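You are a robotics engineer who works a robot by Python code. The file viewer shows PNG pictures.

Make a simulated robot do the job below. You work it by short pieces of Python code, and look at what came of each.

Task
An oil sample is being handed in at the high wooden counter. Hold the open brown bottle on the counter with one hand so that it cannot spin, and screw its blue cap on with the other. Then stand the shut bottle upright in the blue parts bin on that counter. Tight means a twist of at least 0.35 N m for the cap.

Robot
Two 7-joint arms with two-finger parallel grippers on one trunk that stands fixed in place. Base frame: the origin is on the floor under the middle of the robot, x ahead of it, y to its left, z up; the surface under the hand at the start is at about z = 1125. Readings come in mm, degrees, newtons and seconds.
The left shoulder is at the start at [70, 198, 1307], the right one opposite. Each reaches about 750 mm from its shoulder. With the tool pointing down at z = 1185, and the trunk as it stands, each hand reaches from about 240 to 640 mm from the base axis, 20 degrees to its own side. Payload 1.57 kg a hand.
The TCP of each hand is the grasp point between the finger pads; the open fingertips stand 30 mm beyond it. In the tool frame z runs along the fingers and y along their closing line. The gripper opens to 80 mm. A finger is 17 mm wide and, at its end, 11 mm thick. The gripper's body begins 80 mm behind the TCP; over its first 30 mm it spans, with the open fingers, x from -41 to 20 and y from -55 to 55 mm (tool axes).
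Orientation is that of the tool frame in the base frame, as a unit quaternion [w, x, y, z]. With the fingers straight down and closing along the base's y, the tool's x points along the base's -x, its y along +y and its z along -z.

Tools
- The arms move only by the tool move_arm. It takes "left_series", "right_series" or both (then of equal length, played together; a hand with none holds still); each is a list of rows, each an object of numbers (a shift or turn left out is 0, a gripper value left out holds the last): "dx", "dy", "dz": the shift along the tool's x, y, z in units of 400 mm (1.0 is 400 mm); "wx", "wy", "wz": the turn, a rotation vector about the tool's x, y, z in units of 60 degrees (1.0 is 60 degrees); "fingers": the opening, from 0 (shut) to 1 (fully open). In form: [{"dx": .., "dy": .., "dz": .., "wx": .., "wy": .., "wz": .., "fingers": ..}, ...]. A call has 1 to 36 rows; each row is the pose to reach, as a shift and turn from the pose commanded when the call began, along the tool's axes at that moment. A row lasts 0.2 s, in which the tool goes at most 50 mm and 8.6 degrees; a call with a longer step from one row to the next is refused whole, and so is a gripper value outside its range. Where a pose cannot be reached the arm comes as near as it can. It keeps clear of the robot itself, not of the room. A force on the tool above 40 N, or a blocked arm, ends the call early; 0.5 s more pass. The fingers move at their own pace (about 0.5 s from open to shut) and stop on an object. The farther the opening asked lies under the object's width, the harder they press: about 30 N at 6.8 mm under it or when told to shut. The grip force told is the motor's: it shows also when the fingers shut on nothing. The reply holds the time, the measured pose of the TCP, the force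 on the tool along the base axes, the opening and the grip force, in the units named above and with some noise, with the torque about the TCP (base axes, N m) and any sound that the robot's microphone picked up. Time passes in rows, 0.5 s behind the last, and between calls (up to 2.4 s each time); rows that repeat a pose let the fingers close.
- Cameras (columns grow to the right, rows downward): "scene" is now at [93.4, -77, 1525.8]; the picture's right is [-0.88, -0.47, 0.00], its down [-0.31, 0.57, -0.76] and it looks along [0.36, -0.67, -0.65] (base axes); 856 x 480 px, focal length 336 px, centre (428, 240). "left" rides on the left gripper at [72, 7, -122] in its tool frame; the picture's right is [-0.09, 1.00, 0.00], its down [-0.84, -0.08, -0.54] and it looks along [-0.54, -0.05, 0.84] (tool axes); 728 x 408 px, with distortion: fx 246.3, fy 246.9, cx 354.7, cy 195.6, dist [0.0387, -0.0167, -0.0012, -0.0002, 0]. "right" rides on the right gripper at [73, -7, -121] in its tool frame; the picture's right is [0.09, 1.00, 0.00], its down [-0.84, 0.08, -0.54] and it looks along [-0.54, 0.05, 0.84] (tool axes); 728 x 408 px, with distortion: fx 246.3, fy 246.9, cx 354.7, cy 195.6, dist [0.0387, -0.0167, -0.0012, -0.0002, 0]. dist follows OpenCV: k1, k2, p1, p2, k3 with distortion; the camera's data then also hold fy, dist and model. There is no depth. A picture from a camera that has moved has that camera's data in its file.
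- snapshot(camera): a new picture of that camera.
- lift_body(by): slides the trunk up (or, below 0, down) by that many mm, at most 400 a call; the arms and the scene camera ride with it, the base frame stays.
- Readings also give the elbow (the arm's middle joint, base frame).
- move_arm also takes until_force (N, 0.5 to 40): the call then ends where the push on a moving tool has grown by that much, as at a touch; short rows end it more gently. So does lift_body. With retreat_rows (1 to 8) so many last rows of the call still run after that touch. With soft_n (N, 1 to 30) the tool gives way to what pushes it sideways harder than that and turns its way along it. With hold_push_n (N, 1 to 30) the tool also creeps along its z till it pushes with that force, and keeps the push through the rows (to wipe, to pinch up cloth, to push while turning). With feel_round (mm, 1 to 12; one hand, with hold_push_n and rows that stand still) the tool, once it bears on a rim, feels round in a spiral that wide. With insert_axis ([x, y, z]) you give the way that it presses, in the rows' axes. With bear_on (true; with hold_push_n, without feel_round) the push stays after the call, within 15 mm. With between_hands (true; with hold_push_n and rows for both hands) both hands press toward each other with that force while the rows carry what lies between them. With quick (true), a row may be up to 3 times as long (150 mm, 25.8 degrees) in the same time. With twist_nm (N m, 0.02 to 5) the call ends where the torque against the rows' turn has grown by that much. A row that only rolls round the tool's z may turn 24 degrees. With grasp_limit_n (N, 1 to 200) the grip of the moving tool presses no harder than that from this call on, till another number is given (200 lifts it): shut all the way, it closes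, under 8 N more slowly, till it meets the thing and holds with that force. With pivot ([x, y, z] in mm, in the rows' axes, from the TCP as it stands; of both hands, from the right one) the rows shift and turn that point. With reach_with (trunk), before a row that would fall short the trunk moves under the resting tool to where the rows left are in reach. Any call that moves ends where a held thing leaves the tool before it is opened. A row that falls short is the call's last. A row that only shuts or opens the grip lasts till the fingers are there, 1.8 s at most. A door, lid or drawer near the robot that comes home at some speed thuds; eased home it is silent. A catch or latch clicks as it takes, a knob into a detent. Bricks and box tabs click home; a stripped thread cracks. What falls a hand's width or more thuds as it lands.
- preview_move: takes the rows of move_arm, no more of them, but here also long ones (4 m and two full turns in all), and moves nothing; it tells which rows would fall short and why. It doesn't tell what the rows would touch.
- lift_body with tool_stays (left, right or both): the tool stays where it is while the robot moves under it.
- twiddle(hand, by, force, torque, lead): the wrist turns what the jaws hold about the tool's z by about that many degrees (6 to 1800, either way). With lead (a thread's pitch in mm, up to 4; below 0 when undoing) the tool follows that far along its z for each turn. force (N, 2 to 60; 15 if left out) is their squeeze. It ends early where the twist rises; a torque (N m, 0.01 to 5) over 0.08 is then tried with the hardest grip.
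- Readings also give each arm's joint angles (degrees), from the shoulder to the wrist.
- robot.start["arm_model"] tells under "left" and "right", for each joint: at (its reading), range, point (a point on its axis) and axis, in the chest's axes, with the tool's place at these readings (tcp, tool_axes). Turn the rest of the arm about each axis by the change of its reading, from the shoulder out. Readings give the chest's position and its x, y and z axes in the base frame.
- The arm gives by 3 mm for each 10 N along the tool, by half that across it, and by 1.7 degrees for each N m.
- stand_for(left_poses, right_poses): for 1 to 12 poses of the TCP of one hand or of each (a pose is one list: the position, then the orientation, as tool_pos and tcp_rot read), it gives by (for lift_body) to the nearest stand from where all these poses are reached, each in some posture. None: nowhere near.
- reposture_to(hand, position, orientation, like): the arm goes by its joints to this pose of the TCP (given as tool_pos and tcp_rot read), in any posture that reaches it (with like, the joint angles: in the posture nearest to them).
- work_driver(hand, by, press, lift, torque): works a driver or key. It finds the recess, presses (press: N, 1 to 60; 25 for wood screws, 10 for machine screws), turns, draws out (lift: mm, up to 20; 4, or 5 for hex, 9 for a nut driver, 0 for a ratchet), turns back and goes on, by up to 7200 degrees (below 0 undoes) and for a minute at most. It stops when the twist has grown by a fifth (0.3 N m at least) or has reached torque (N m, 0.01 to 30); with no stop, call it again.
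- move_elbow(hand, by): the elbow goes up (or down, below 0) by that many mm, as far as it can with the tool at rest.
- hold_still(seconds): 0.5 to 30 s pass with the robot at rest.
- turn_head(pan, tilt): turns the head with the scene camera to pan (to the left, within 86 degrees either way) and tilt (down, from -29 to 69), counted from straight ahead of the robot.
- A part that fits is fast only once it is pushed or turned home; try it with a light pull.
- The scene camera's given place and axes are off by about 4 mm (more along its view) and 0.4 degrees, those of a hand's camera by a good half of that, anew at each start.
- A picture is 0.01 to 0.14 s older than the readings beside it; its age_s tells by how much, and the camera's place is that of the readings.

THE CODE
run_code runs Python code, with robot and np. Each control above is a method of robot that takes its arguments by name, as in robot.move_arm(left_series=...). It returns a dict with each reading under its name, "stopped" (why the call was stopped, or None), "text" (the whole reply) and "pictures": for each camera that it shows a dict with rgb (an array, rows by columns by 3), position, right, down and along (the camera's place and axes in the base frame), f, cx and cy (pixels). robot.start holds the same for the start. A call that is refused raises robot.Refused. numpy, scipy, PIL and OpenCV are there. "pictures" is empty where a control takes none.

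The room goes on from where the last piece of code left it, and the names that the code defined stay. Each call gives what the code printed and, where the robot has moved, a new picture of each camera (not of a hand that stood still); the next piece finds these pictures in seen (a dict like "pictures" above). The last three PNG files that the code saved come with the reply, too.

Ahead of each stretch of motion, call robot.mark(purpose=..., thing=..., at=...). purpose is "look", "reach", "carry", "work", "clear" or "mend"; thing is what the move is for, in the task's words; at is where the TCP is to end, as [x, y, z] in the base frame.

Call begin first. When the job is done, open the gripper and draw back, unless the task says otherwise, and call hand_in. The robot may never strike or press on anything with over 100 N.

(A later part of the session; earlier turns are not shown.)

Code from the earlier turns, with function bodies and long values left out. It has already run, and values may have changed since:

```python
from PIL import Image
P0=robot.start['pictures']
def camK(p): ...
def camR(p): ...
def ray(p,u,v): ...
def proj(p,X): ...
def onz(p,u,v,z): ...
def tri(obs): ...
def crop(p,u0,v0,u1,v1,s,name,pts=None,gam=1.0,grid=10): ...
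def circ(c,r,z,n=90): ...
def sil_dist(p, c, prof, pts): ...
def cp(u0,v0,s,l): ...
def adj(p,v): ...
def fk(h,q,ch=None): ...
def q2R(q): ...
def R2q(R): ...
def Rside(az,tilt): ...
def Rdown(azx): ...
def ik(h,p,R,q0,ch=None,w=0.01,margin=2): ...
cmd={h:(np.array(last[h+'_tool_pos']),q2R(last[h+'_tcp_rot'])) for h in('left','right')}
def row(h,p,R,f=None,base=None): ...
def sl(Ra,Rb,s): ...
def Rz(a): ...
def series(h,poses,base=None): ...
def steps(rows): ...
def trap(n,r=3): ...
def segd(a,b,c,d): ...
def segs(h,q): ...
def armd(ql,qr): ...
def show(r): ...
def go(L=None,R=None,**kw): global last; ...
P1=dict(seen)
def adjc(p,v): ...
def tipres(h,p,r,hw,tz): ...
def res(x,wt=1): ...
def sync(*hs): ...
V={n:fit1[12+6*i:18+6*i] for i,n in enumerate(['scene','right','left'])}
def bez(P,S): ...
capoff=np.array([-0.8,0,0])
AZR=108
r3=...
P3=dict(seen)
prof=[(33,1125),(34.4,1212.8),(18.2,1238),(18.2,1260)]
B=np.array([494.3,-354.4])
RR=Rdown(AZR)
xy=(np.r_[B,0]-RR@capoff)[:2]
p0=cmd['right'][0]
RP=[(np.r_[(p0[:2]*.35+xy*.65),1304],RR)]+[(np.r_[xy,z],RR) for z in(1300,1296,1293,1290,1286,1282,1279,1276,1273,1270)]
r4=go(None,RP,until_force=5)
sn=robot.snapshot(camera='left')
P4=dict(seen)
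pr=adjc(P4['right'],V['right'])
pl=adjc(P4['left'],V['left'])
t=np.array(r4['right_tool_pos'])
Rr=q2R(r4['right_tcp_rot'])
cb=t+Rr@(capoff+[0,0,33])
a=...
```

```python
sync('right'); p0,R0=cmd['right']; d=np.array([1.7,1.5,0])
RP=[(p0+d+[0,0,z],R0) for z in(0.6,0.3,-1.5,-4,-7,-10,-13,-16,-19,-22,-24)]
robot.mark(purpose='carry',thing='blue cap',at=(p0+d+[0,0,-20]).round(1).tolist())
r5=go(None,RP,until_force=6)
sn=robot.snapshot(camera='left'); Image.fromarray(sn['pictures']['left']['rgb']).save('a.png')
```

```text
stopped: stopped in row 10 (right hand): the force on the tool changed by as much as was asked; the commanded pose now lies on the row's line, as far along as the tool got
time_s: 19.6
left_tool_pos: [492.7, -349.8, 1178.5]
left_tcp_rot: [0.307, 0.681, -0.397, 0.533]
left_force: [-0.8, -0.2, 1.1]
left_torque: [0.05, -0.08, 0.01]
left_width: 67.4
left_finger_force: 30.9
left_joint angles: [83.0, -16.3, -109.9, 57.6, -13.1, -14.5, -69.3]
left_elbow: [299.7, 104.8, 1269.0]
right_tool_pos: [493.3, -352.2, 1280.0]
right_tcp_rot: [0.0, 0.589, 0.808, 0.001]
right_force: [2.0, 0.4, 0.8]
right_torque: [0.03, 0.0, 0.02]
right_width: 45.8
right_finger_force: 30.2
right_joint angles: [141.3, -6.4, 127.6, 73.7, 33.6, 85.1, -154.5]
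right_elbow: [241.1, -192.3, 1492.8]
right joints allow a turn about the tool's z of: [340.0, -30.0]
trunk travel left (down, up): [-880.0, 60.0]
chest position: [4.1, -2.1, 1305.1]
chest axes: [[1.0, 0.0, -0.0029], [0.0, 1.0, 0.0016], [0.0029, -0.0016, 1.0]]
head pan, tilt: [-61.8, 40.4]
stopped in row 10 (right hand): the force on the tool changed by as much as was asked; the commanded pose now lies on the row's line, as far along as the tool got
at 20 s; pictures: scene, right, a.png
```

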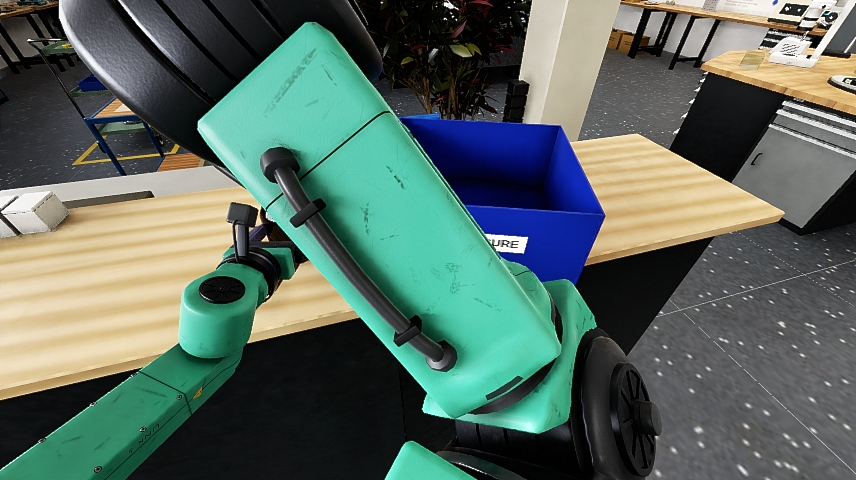

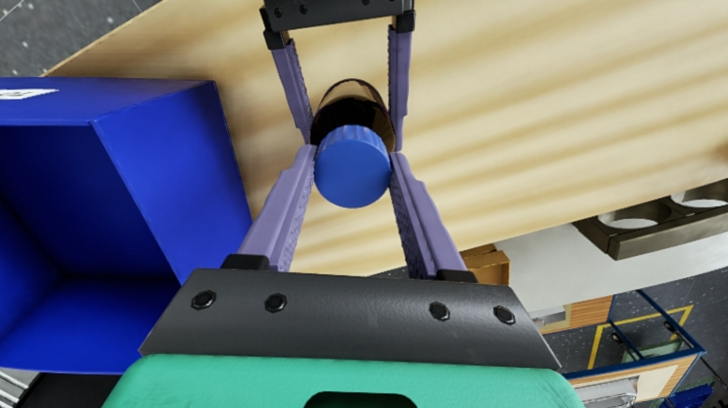

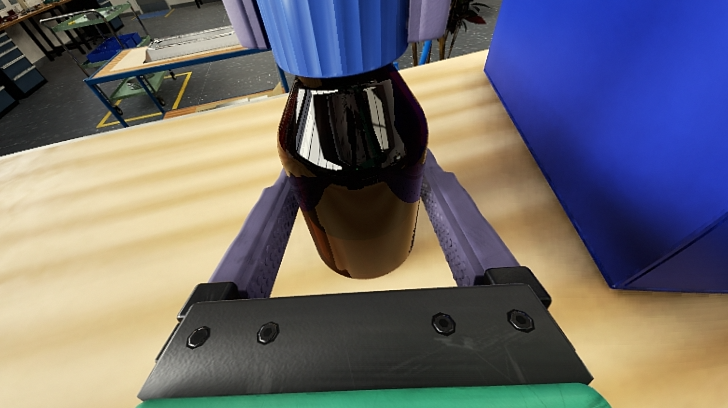

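```python
ang=np.cumsum([8,16]+[20]*9+[16,12,10]+[7]*13); print(ang[-1])
rows=[dict(wz=float(a/60)) for a in ang]
pv=robot.preview_move(right_series=rows); print(pv['text'])
L5=sn['pictures']['left']
if pv['text'].startswith('every row'):
    robot.mark(purpose='work',thing='blue cap',at=[494.,-353.,1276.])
    try:
        r6=robot.move_arm(right_series=rows,hold_push_n=5,twist_nm=0.25,pivot=[-0.8,0,0])
    except robot.Refused as e:
        print('refused',e)
        r6=robot.move_arm(right_series=rows,hold_push_n=5,twist_nm=0.25)
    last=r6; show(r6)
    sn=robot.snapshot(camera='left'); Image.fromarray(sn['pictures']['left']['rgb']).save('a.png')
```

```text
333
every row is in reach
stopped: None
time_s: 25.4
left_tool_pos: [492.6, -349.7, 1178.5]
left_tcp_rot: [0.307, 0.682, -0.398, 0.532]
left_force: [0.3, -1.8, -0.1]
left_torque: [-0.02, -0.06, 0.0]
left_width: 67.4
left_finger_force: 29.5
left_joint angles: [83.0, -16.5, -109.9, 57.2, -13.0, -14.2, -69.4]
left_elbow: [297.7, 103.5, 1266.9]
right_tool_pos: [494.0, -352.0, 1274.9]
right_tcp_rot: [-0.001, 0.384, 0.923, 0.001]
right_force: [2.0, 0.5, 4.2]
right_torque: [0.03, 0.05, 0.03]
right_width: 45.8
right_finger_force: 29.9
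right_joint angles: [108.2, -18.8, 79.3, 80.0, 75.3, 108.9, 159.9]
right_elbow: [300.4, -144.7, 1386.7]
right joints allow a turn about the tool's z of: [10.0, -360.0]
trunk travel left (down, up): [-880.0, 60.0]
chest position: [2.7, -1.9, 1307.2]
chest axes: [[1.0, 0.0, -0.0027], [0.0, 1.0, 0.0009], [0.0027, -0.0009, 1.0]]
head pan, tilt: [-61.8, 40.4]
at 25 s; pictures: scene, right, a.png
```

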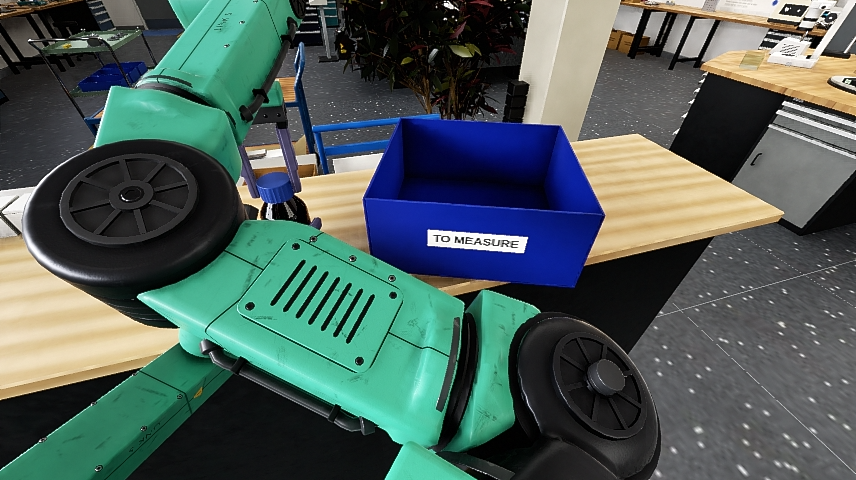

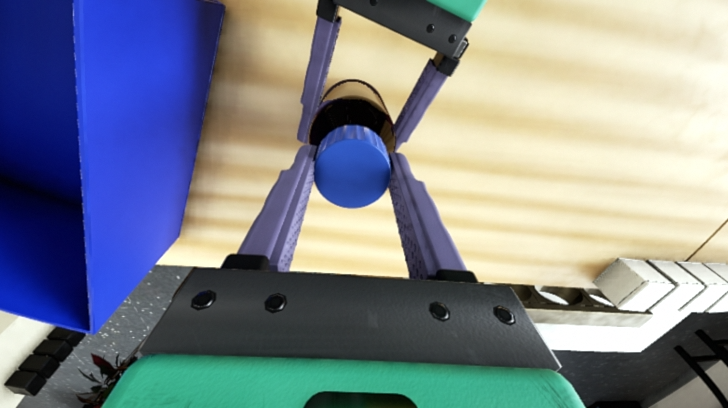

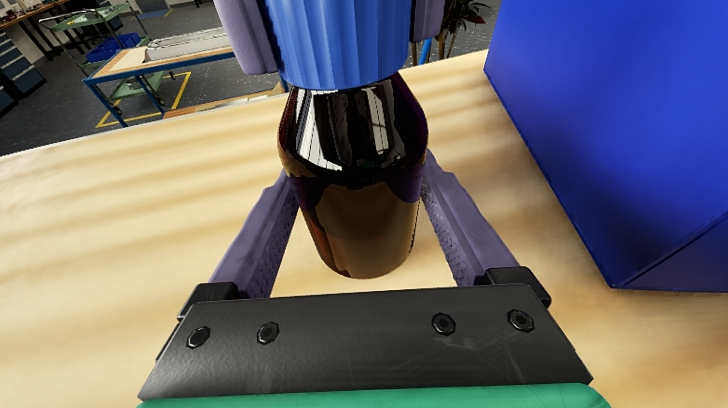

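```python
L6=sn['pictures']['left']
back=np.cumsum([12,20]+[23]*8+[16,8]); print(back[-1])
rows=[dict(fingers=.73)]+[dict(wz=float(-a/60)) for a in back]+[dict(wz=float(-back[-1]/60),fingers=0.)]
pv=robot.preview_move(right_series=rows); print(pv['text'])
if pv['text'].startswith('every row'):
    robot.mark(purpose='work',thing='blue cap',at=[494.,-352.,1273.])
    r7=robot.move_arm(right_series=rows); last=r7; show(r7)
    if not r7['stopped'] and 43<r7['right_width']<49:
        rows=[dict(wz=float(a/60)) for a in np.arange(1,31)*8.]
        r8=robot.move_arm(right_series=rows,hold_push_n=4,twist_nm=0.25); last=r8; show(r8)
    sn=robot.snapshot(camera='left'); Image.fromarray(sn['pictures']['left']['rgb']).save('a.png')
```

```text
240
every row is in reach
stopped: None
time_s: 29.6
left_tool_pos: [492.8, -349.6, 1178.5]
left_tcp_rot: [0.308, 0.682, -0.397, 0.532]
left_force: [0.9, -0.5, 1.1]
left_torque: [-0.01, 0.05, 0.01]
left_width: 67.4
left_finger_force: 30.1
left_joint angles: [83.0, -16.3, -110.0, 57.5, -12.9, -14.3, -69.3]
left_elbow: [297.8, 101.4, 1269.5]
right_tool_pos: [492.6, -352.3, 1273.2]
right_tcp_rot: [0.0, 0.991, 0.13, 0.0]
right_force: [-1.7, -1.0, 0.0]
right_torque: [-0.09, 0.0, 0.03]
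right_width: 45.6
right_finger_force: 29.7
right_joint angles: [137.4, -10.2, 121.5, 76.1, 40.3, 86.4, -65.6]
right_elbow: [248.6, -175.9, 1481.9]
right joints allow a turn about the tool's z of: [250.0, -120.0]
trunk travel left (down, up): [-880.0, 60.0]
chest position: [4.7, -2.7, 1306.9]
chest axes: [[1.0, 0.0, -0.0026], [0.0, 1.0, 0.0016], [0.0026, -0.0016, 1.0]]
head pan, tilt: [-61.8, 40.4]
stopped: stopped in row 12 (right hand): the torque grew by the amount asked; the commanded pose is now the measured one
time_s: 32.5
left_tool_pos: [492.3, -349.7, 1178.6]
left_tcp_rot: [0.303, 0.682, -0.397, 0.533]
left_force: [-1.3, -0.8, 2.7]
left_torque: [-0.04, -0.02, 0.38]
left_width: 67.4
left_finger_force: 29.8
left_joint angles: [83.6, -16.6, -110.7, 57.6, -12.2, -14.9, -69.2]
left_elbow: [297.0, 106.8, 1272.6]
right_tool_pos: [493.0, -351.0, 1273.5]
right_tcp_rot: [-0.003, 0.832, -0.555, 0.0]
right_force: [0.9, 2.1, 0.4]
right_torque: [-0.03, -0.03, -0.36]
right_width: 45.6
right_finger_force: 30.1
right_joint angles: [127.5, -16.7, 106.3, 79.1, 54.7, 93.1, 9.4]
right_elbow: [271.0, -154.1, 1450.2]
right joints allow a turn about the tool's z of: [170.0, -200.0]
trunk travel left (down, up): [-880.0, 60.0]
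chest position: [4.0, -1.9, 1306.3]
chest axes: [[1.0, 0.0, -0.0026], [0.0, 1.0, 0.0011], [0.0026, -0.0011, 1.0]]
head pan, tilt: [-61.8, 40.4]
stopped in row 12 (right hand): the torque grew by the amount asked; the commanded pose is now the measured one
at 32 s; pictures: scene, right, a.png
```

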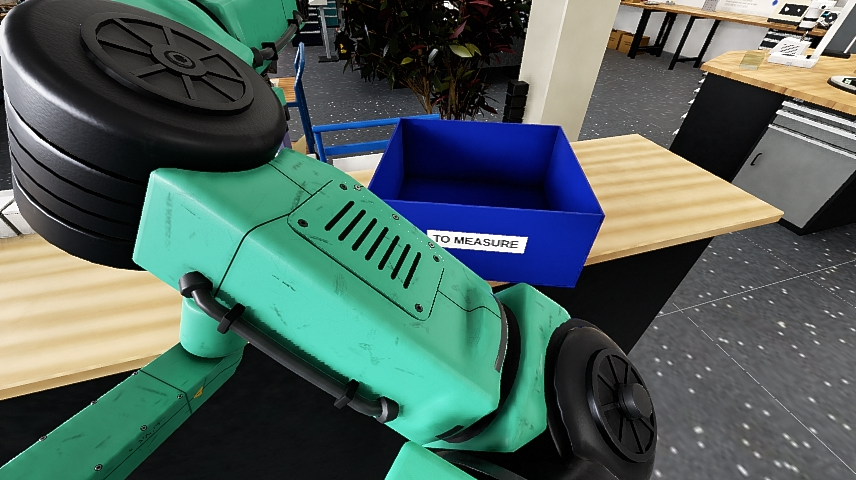

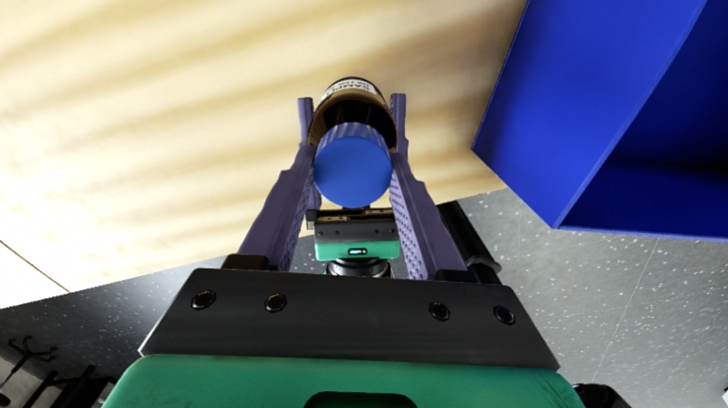

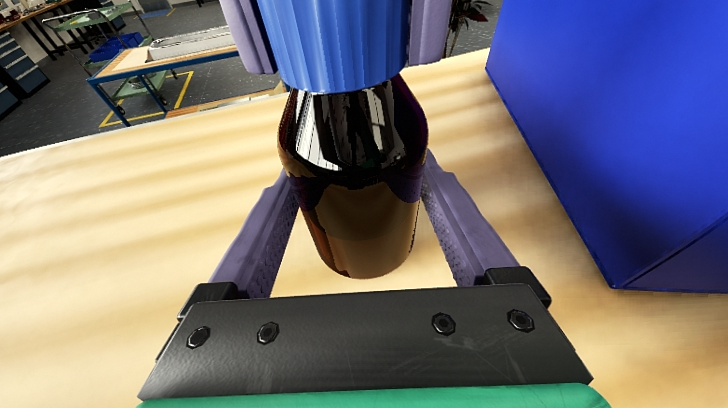

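```python
L8=sn['pictures']['left']
robot.mark(purpose='work',thing='blue cap',at=[493.,-351.,1273.5])
r9=robot.move_arm(right_series=[dict(wz=float(a/60)) for a in(1.5,3,4.5,6,7)],twist_nm=1.0); last=r9; show(r9)
```

```text
stopped: None
time_s: 33.7
left_tool_pos: [492.6, -350.0, 1178.6]
left_tcp_rot: [0.311, 0.678, -0.406, 0.529]
left_force: [2.0, 0.6, 1.5]
left_torque: [0.01, -0.02, -0.4]
left_width: 67.4
left_finger_force: 30.1
left_joint angles: [82.8, -16.2, -109.5, 57.0, -13.7, -12.7, -69.7]
left_elbow: [299.7, 103.4, 1268.0]
right_tool_pos: [493.4, -351.3, 1273.5]
right_tcp_rot: [-0.002, 0.805, -0.593, 0.0]
right_force: [-0.3, 0.5, -0.2]
right_torque: [0.02, 0.0, 0.49]
right_width: 45.6
right_finger_force: 30.2
right_joint angles: [127.0, -17.1, 105.3, 79.3, 55.4, 93.6, 14.2]
right_elbow: [270.8, -151.5, 1449.1]
right joints allow a turn about the tool's z of: [160.0, -210.0]
trunk travel left (down, up): [-880.0, 60.0]
chest position: [4.7, -1.6, 1307.3]
chest axes: [[1.0, 0.0, -0.0035], [0.0, 1.0, 0.0012], [0.0035, -0.0012, 1.0]]
head pan, tilt: [-61.8, 40.4]
at 34 s; pictures: scene, right
```

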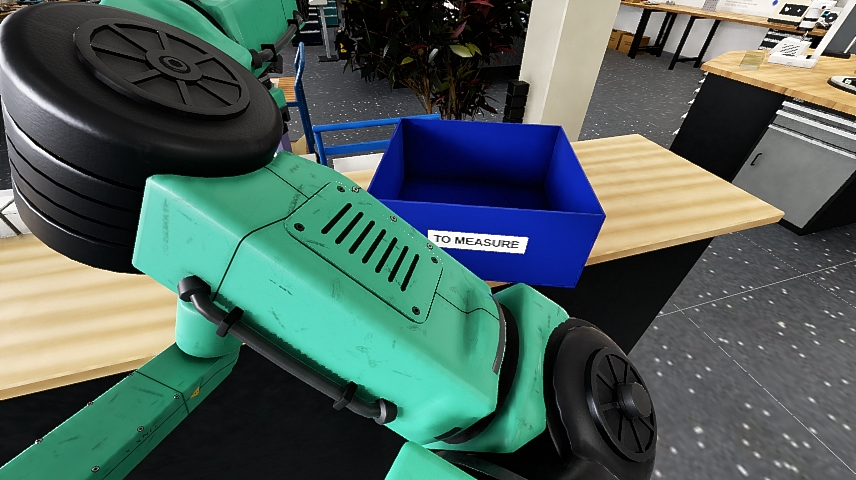

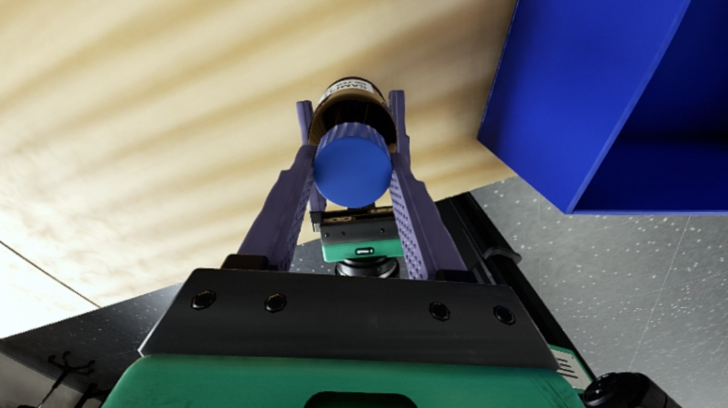

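```python
L9=robot.snapshot(camera='left')['pictures']['left']; R9=seen['right']
r10=robot.move_arm(right_series=[dict(wz=float(a/60)) for a in(1.2,2.4,3.5)],twist_nm=0.3); last=r10; show(r10)
L10=robot.snapshot(camera='left')['pictures']['left']; R10=robot.snapshot(camera='right')['pictures']['right']
Image.fromarray(np.vstack([crop(p,230,0,450,110,4,None,gam=.7,grid=20) for p in(L8,L9,L10)])).save('a.png')
Image.fromarray(np.hstack([crop(p,285,65,425,215,5,None,gam=.7,grid=20) for p in(R9,R10)])).save('b.png')
```

```text
stopped: None
time_s: 35.1
left_tool_pos: [492.2, -350.1, 1178.7]
left_tcp_rot: [0.31, 0.678, -0.407, 0.528]
left_force: [0.4, -2.0, 2.1]
left_torque: [0.12, -0.04, -0.48]
left_width: 67.4
left_finger_force: 30.1
left_joint angles: [82.9, -16.2, -109.6, 56.9, -13.6, -12.5, -69.8]
left_elbow: [300.6, 102.8, 1269.5]
right_tool_pos: [493.1, -351.5, 1273.5]
right_tcp_rot: [-0.002, 0.788, -0.615, -0.001]
right_force: [1.8, 4.0, -0.7]
right_torque: [0.09, -0.08, 0.5]
right_width: 45.6
right_finger_force: 29.7
right_joint angles: [126.6, -17.1, 104.8, 79.3, 55.8, 94.0, 17.0]
right_elbow: [270.8, -152.9, 1446.2]
right joints allow a turn about the tool's z of: [160.0, -210.0]
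trunk travel left (down, up): [-880.0, 60.0]
chest position: [4.6, -1.4, 1307.3]
chest axes: [[1.0, 0.0, -0.0034], [0.0, 1.0, 0.0011], [0.0034, -0.0011, 1.0]]
head pan, tilt: [-61.8, 40.4]
at 35 s; pictures: scene, right, a.png, b.png
```

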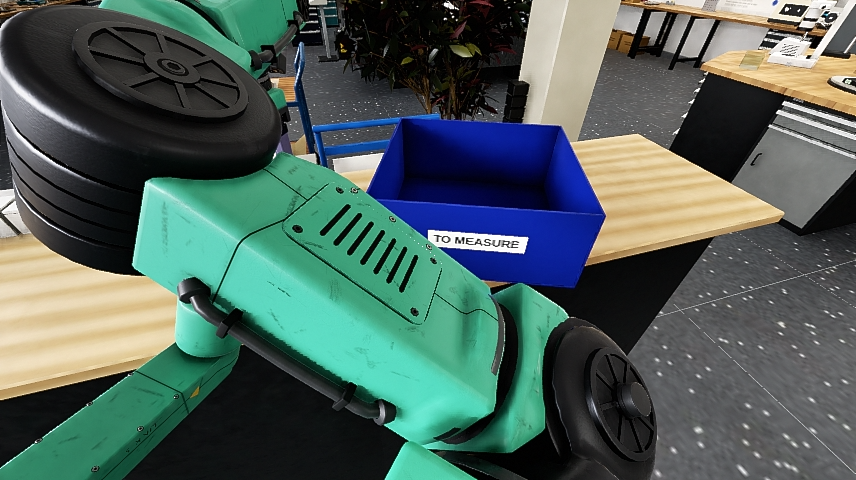

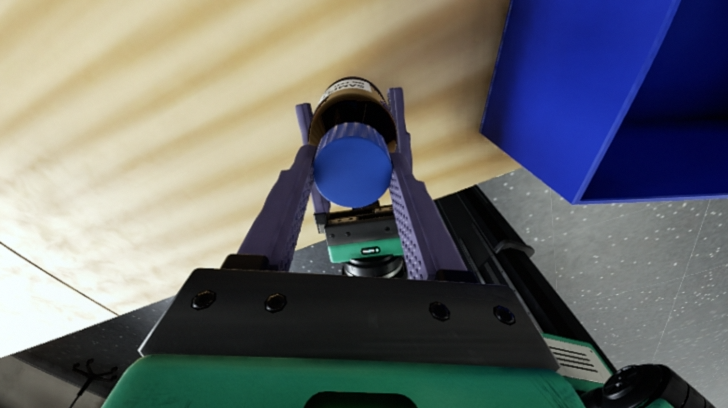

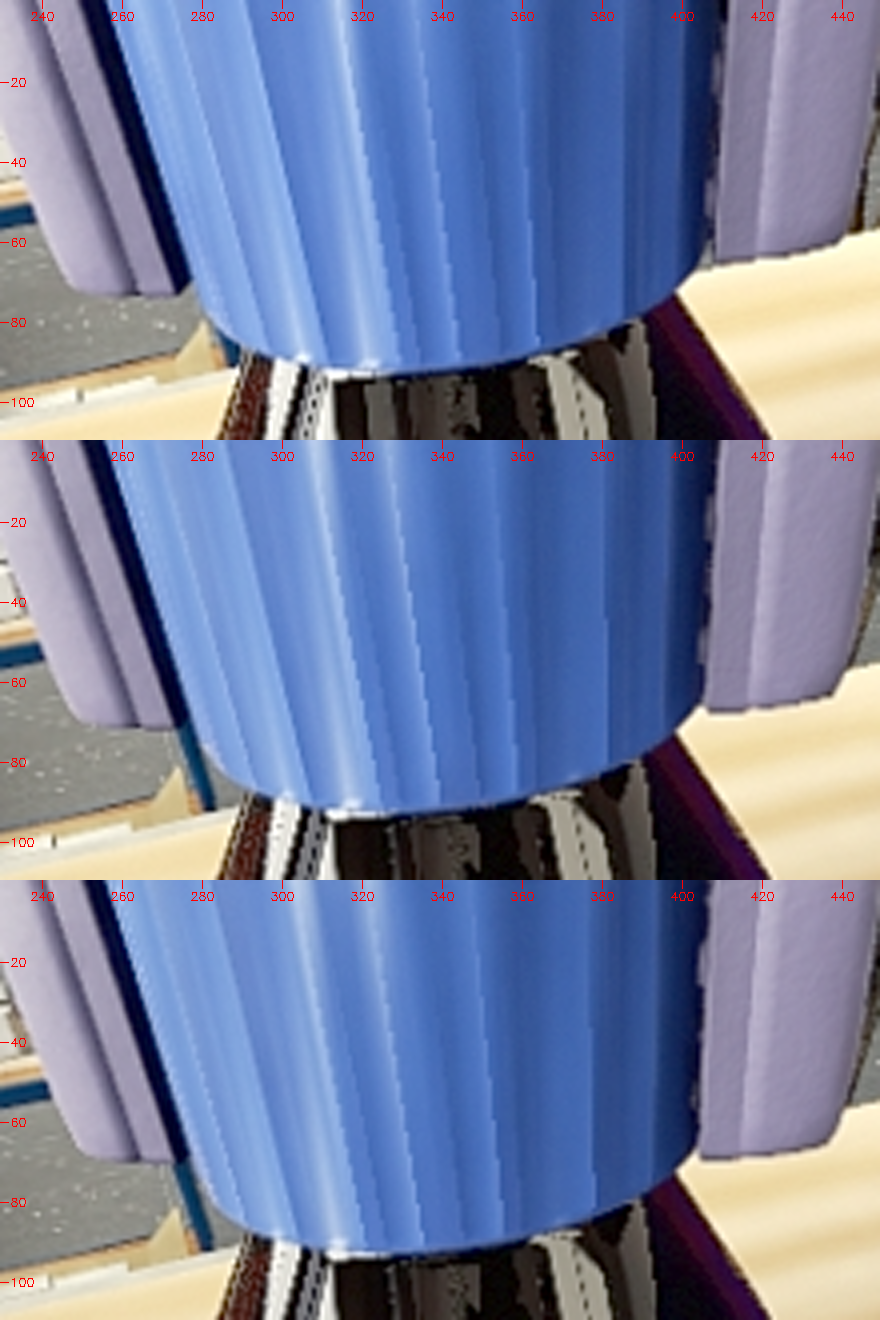

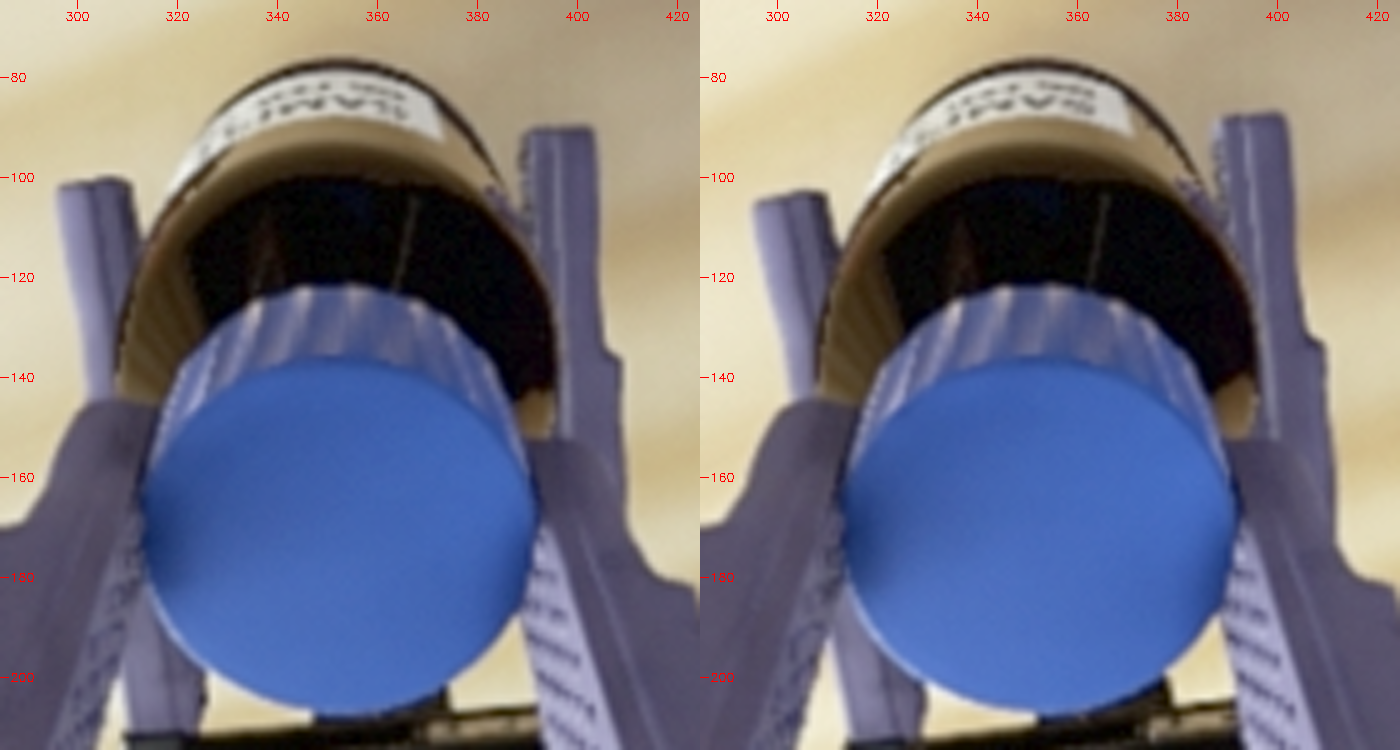

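```python
print(tri([(adjc(P0['right'],V['right']),369,105.5),(adjc(P0['left'],V['left']),89,145),(adjc(P3['right'],V['right']),131,109),(adjc(P1['scene'],V['scene']),364,198)]))
ps=adjc(P1['scene'],V['scene']); print([onz(ps,u,v,1265).round() for u,v in[(364,198),(401,118),(560,125),(604,215)]])
sync('left','right'); p0,R0=cmd['right']
T=np.array([275.,-550.])
from scipy.interpolate import CubicSpline
def way(pts,S):
    pts=np.array(pts,float); l=np.r_[0,np.cumsum(np.linalg.norm(np.diff(pts,axis=0),axis=1))]
    from scipy.interpolate import PchipInterpolator
    return PchipInterpolator(l/l[-1],pts)(S)
def at(t,z): return np.r_[p0[:2]+(T-p0[:2])*t,z]
S=trap(22,4)
path=way([at(0,p0[2]),at(.01,1310),at(.08,1370),at(.2,1417),at(.34,1436),at(.52,1441),at(.7,1436),at(.86,1412),at(.97,1360),at(1,1320),at(1,1289)],S)
az0=np.degrees(np.arctan2(R0[1,0],R0[0,0])); RT=Rdown(az0-20)
RP=[(p,sl(R0,RT,s)) for p,s in zip(path,S)]
q=np.array(last['right_joint angles'])
for p,R in RP:
    q,e,ea=ik('right',p,R,q,w=.05); print(p.round(),'wall',round((p[:2]-[350.6,-381.7])@[.926,.377]),'bottom over rim',round(p[2]-148.5-1265),q.round(),round(e,1))
print(robot.preview_move(right_series=series('right',RP))['text'])
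pl0,Rl0=cmd['left']; backL=pl0-115*Rl0[:,2]
LP=[(pl0,Rl0,1)]+[(pl0+(backL-pl0)*s,Rl0,1) for s in trap(6,3)]
print(robot.preview_move(left_series=series('left',LP))['text'])
```

```text
(array([ 354.33510359, -380.54728373, 1263.84008338]), [2.1, 1.0, 1.6, 1.3])
[array([ 351., -378., 1265.]), array([ 459., -649., 1265.]), array([ 170., -770., 1265.]), array([  59., -493., 1265.])]
[ 493. -352. 1280.] wall 143 bottom over rim -133 [126. -16. 104.  77.  56.  95.  18.] 0.0
[ 492. -352. 1293.] wall 142 bottom over rim -120 [127. -15. 103.  74.  55.  97.  19.] 0.0
[ 491. -354. 1313.] wall 140 bottom over rim -101 [128. -13. 102.  71.  54. 100.  21.] 0.0
[ 486. -358. 1338.] wall 134 bottom over rim -75 [130. -11. 100.  66.  53. 104.  23.] 0.0
[ 478. -365. 1363.] wall 125 bottom over rim -51 [131.  -8.  98.  61.  53. 108.  24.] 0.0
[ 469. -373. 1386.] wall 113 bottom over rim -28 [133.  -5.  97.  55.  52. 111.  25.] 0.0
[ 457. -384. 1407.] wall 98 bottom over rim -6 [138.   0. 101.  49.  46. 113.  28.] 0.1
[ 443. -397. 1423.] wall 80 bottom over rim 10 [144.   6. 112.  42.  34. 113.  33.] 0.2
[ 425. -414. 1434.] wall 57 bottom over rim 21 [150.  12. 122.  39.  21. 113.  36.] 0.9
[ 406. -431. 1439.] wall 33 bottom over rim 25 [153.  14. 123.  40.  17. 113.  35.] 0.7
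[ 386. -449. 1441.] wall 8 bottom over rim 27 [155.  15. 122.  41.  15. 113.  33.] 0.3
[ 367. -466. 1440.] wall -17 bottom over rim 27 [158.  16. 120.  42.  13. 112.  31.] 0.0
[ 348. -484. 1437.] wall -41 bottom over rim 24 [160.  17. 118.  44.  10. 111.  29.] 0.0
[ 329. -501. 1431.] wall -65 bottom over rim 18 [162.  18. 117.  47.   8. 109.  27.] 0.0
[ 311. -517. 1418.] wall -87 bottom over rim 5 [165.  19. 115.  51.   6. 106.  26.] 0.0
[ 298. -529. 1401.] wall -104 bottom over rim -12 [167.  19. 114.  56.   5. 102.  25.] 0.0
[ 287. -539. 1378.] wall -118 bottom over rim -35 [168.  18. 112.  63.   5.  96.  24.] 0.0
[ 280. -545. 1354.] wall -127 bottom over rim -60 [168.  17. 110.  69.   5.  91.  23.] 0.0
[ 275. -550. 1328.] wall -133 bottom over rim -85 [168.  17. 110.  74.   6.  86.  23.] 0.0
[ 275. -550. 1309.] wall -133 bottom over rim -105 [168.  17. 110.  78.   6.  82.  23.] 0.0
[ 275. -550. 1296.] wall -133 bottom over rim -118 [168.  17. 110.  80.   6.  79.  24.] 0.0
[ 275. -550. 1289.] wall -133 bottom over rim -124 [168.  17. 110.  81.   6.  78.  24.] 0.0
every row is in reach
every row is in reach
at 35 s; pictures: scene
```

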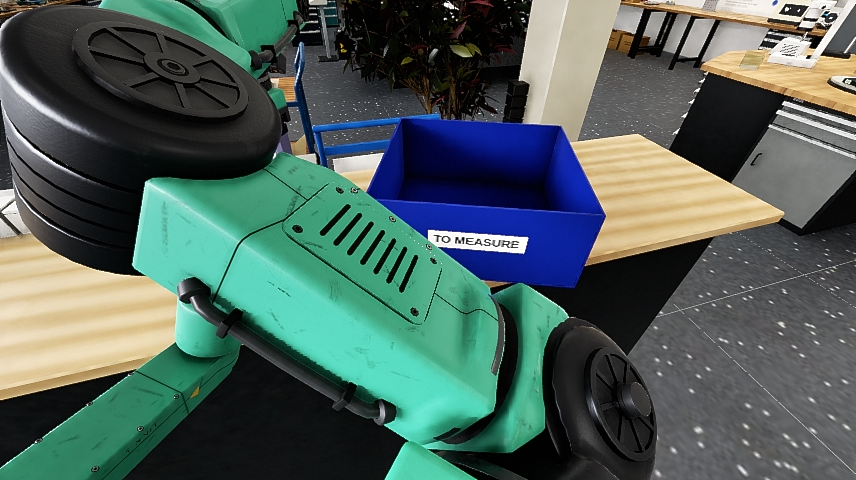

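```python
robot.mark(purpose='clear',thing='brown bottle',at=backL.round(1).tolist())
r11=go(LP,None)
sync('right'); p0,R0=cmd['right']
def at(t,z): return np.r_[p0[:2]+(T-p0[:2])*t+25*np.sin(np.pi*t)*np.array([-.78,.62]),z]
S=trap(20,4)
path=way([at(0,p0[2]),at(.01,1310),at(.07,1370),at(.18,1417),at(.31,1436),at(.5,1442),at(.7,1436),at(.86,1412),at(.97,1360),at(1,1320),at(1,1291)],S)
RP=[(p,sl(R0,RT,s)) for p,s in zip(path,S)]
pv=robot.preview_move(right_series=series('right',RP)); print(pv['text'])
if not r11['stopped'] and r11['left_width']>78 and pv['text'].startswith('every row'):
    robot.mark(purpose='carry',thing='shut bottle',at=[275.,-550.,1277.])
    r12=go(None,RP)
```

```text
stopped: None
time_s: 38.0
left_tool_pos: [437.8, -253.0, 1208.3]
left_tcp_rot: [0.305, 0.682, -0.401, 0.53]
left_force: [0.0, 0.0, -0.3]
left_torque: [-0.03, 0.02, -0.02]
left_width: 80.0
left_finger_force: 0.0
left_joint angles: [96.7, 8.3, -114.2, 100.7, -10.6, -29.8, -67.4]
left_elbow: [319.4, 209.4, 1325.9]
right_tool_pos: [492.9, -353.2, 1271.7]
right_tcp_rot: [-0.002, 0.783, -0.622, 0.001]
right_force: [0.8, 0.7, 0.1]
right_torque: [0.0, -0.03, 0.01]
right_width: 45.6
right_finger_force: 29.9
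right_joint angles: [126.4, -16.9, 104.6, 79.2, 55.9, 94.0, 17.8]
right_elbow: [274.0, -149.9, 1447.9]
left joints allow a turn about the tool's z of: [120.0, -190.0]
trunk travel left (down, up): [-880.0, 60.0]
chest position: [4.1, -1.0, 1306.9]
chest axes: [[1.0, 0.0, -0.0032], [0.0, 1.0, 0.0007], [0.0032, -0.0007, 1.0]]
head pan, tilt: [-61.8, 40.4]
every row is in reach
stopped: None
time_s: 42.5
left_tool_pos: [437.3, -253.1, 1206.8]
left_tcp_rot: [0.305, 0.682, -0.401, 0.53]
left_force: [0.4, -0.5, -0.8]
left_torque: [0.01, -0.03, 0.02]
left_width: 80.0
left_finger_force: 0.2
left_joint angles: [96.6, 8.4, -114.2, 100.5, -10.8, -29.7, -67.4]
left_elbow: [322.5, 208.5, 1323.5]
right_tool_pos: [272.8, -550.8, 1289.0]
right_tcp_rot: [0.003, -0.669, 0.743, 0.003]
right_force: [0.4, -0.4, -4.8]
right_torque: [0.01, -0.01, -0.01]
right_width: 45.6
right_finger_force: 29.7
right_joint angles: [148.3, 8.5, 93.6, 87.6, 31.4, 83.3, 5.8]
right_elbow: [200.3, -262.3, 1512.9]
right joints allow a turn about the tool's z of: [190.0, -190.0]
trunk travel left (down, up): [-880.0, 60.0]
chest position: [2.8, -3.3, 1306.2]
chest axes: [[1.0, 0.0, -0.0025], [0.0, 1.0, 0.0025], [0.0025, -0.0025, 1.0]]
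head pan, tilt: [-61.8, 40.4]
at 43 s; pictures: scene, right, left
```

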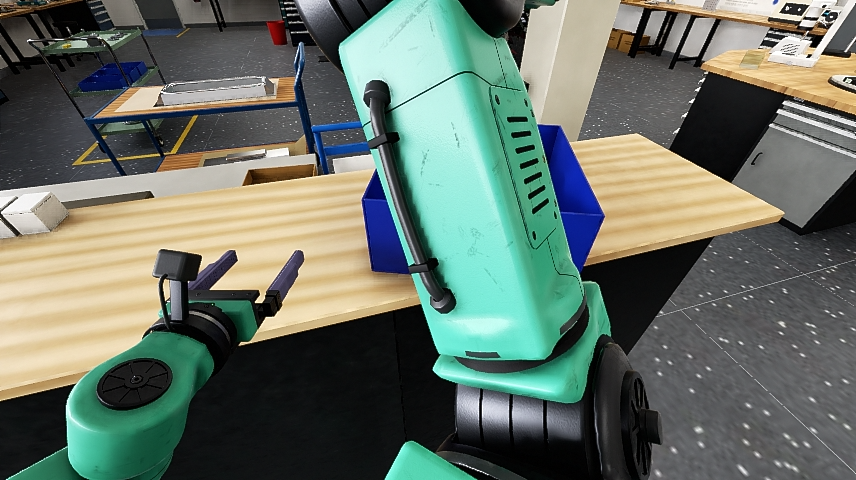

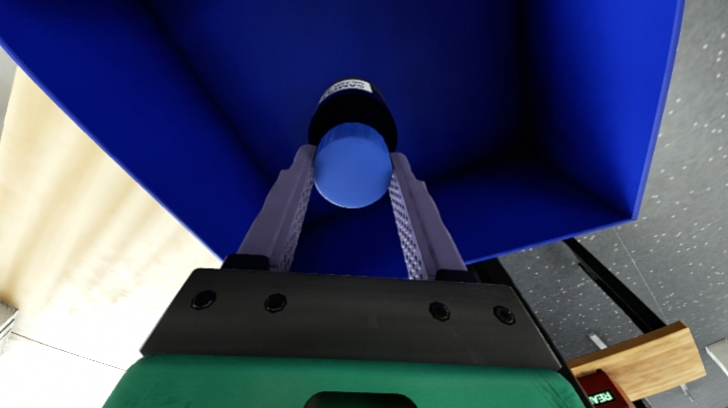

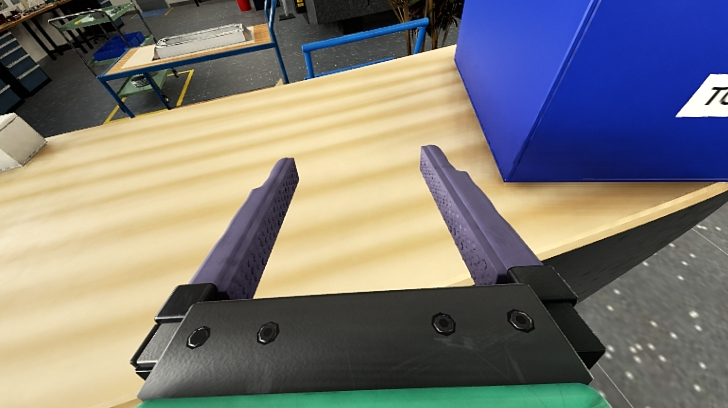

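```python
sync('right'); p0,R0=cmd['right']
robot.mark(purpose='carry',thing='shut bottle',at=[float(p0[0]),float(p0[1]),1276.])
r13=go(None,[(p0+[0,0,-z],R0) for z in(4,8,11,13.5,16,18,20,22)],until_force=6)
```

```text
stopped: stopped in row 8 (right hand): the force on the tool changed by as much as was asked; the commanded pose now lies on the row's line, as far along as the tool got
time_s: 44.8
left_tool_pos: [438.4, -253.4, 1206.4]
left_tcp_rot: [0.305, 0.682, -0.401, 0.53]
left_force: [-0.6, 0.1, -0.4]
left_torque: [0.03, 0.02, 0.03]
left_width: 80.0
left_finger_force: 0.0
left_joint angles: [96.5, 8.4, -114.2, 100.5, -10.8, -29.6, -67.4]
left_elbow: [324.1, 213.7, 1324.2]
right_tool_pos: [274.4, -550.5, 1277.3]
right_tcp_rot: [0.001, -0.67, 0.742, 0.001]
right_force: [0.1, 0.4, -3.6]
right_torque: [-0.01, 0.02, 0.01]
right_width: 45.6
right_finger_force: 30.1
right_joint angles: [147.6, 8.5, 94.5, 89.9, 32.3, 80.6, 5.2]
right_elbow: [203.1, -261.9, 1513.6]
right joints allow a turn about the tool's z of: [190.0, -190.0]
trunk travel left (down, up): [-881.0, 59.0]
chest position: [2.7, -2.3, 1307.4]
chest axes: [[1.0, 0.0, -0.0024], [0.0, 1.0, 0.0017], [0.0024, -0.0017, 1.0]]
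head pan, tilt: [-61.8, 40.4]
stopped in row 8 (right hand): the force on the tool changed by as much as was asked; the commanded pose now lies on the row's line, as far along as the tool got
at 45 s; pictures: scene, right
```

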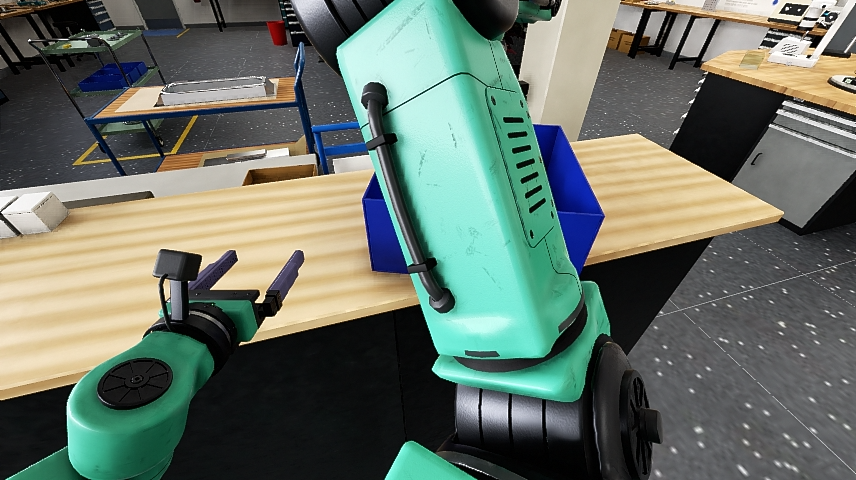

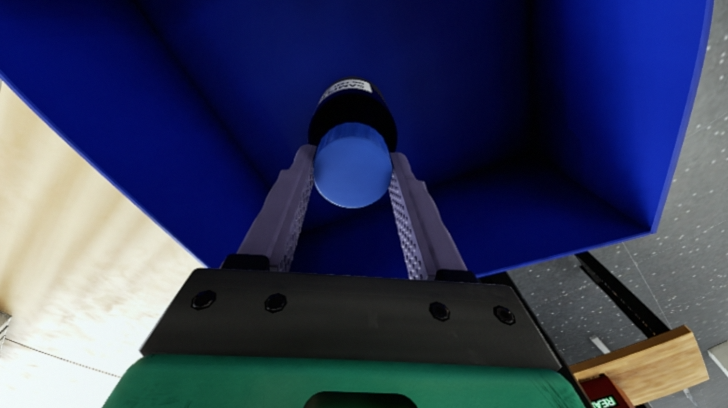

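```python
sync('right'); p0,R0=cmd['right']; pd=p0+[0,0,-1.5]; up=p0+[0,0,115]
robot.mark(purpose='clear',thing='shut bottle',at=up.round(1).tolist())
r14=go(None,[(pd,R0),(pd,R0,1)]+[(pd+(up-pd)*s,R0,1) for s in trap(6,3)])
p=robot.snapshot(camera='right')['pictures']['right']
pr=adjc(p,V['right']); c=p0[:2]
pts=np.vstack([proj(pr,circ(c,r,z,40)) for r,z in[(33,1128),(34,1215),(23.3,1269)]])
Image.fromarray(np.hstack([crop(pr,300,40,410,160,7,None,gam=.5),crop(pr,300,40,410,160,7,None,gam=.5,pts=pts)])).save('a.png')
```

```text
stopped: None
time_s: 47.5
left_tool_pos: [438.3, -253.3, 1206.6]
left_tcp_rot: [0.305, 0.682, -0.401, 0.53]
left_force: [-1.0, 0.5, 0.1]
left_torque: [0.02, -0.01, -0.04]
left_width: 80.0
left_finger_force: 0.0
left_joint angles: [96.5, 8.4, -114.2, 100.5, -10.8, -29.6, -67.4]
left_elbow: [324.1, 211.0, 1322.7]
right_tool_pos: [273.9, -547.6, 1390.5]
right_tcp_rot: [0.0, -0.67, 0.742, 0.001]
right_force: [0.1, 0.5, 0.3]
right_torque: [0.02, -0.03, -0.01]
right_width: 79.7
right_finger_force: 0.1
right_joint angles: [150.4, 12.0, 85.6, 65.6, 31.4, 103.0, 8.6]
right_elbow: [186.4, -278.5, 1516.3]
right joints allow a turn about the tool's z of: [170.0, -190.0]
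trunk travel left (down, up): [-881.0, 59.0]
chest position: [2.5, -2.2, 1307.4]
chest axes: [[1.0, 0.0, -0.0022], [0.0, 1.0, 0.0016], [0.0022, -0.0016, 1.0]]
head pan, tilt: [-61.8, 40.4]
at 48 s; pictures: scene, right, a.png
```

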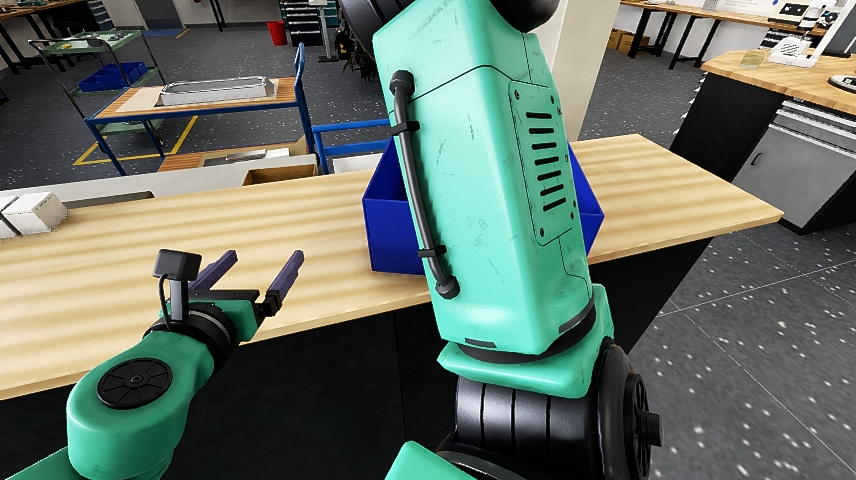

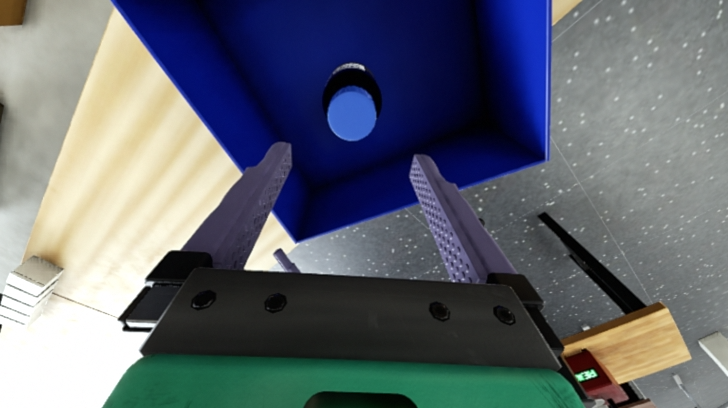

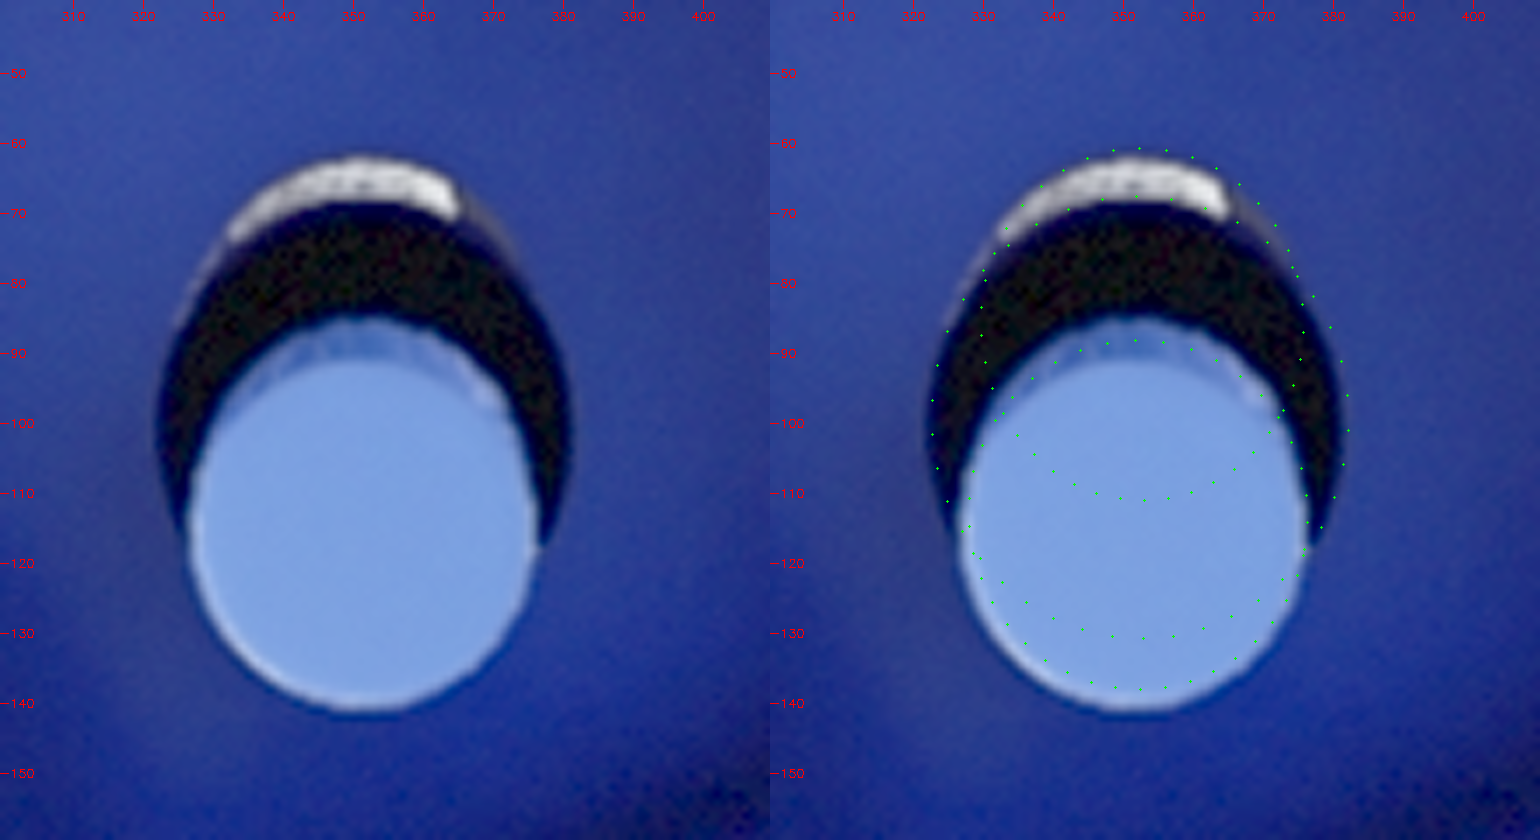

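Request:
hand_in()

```text
Handed in.
```

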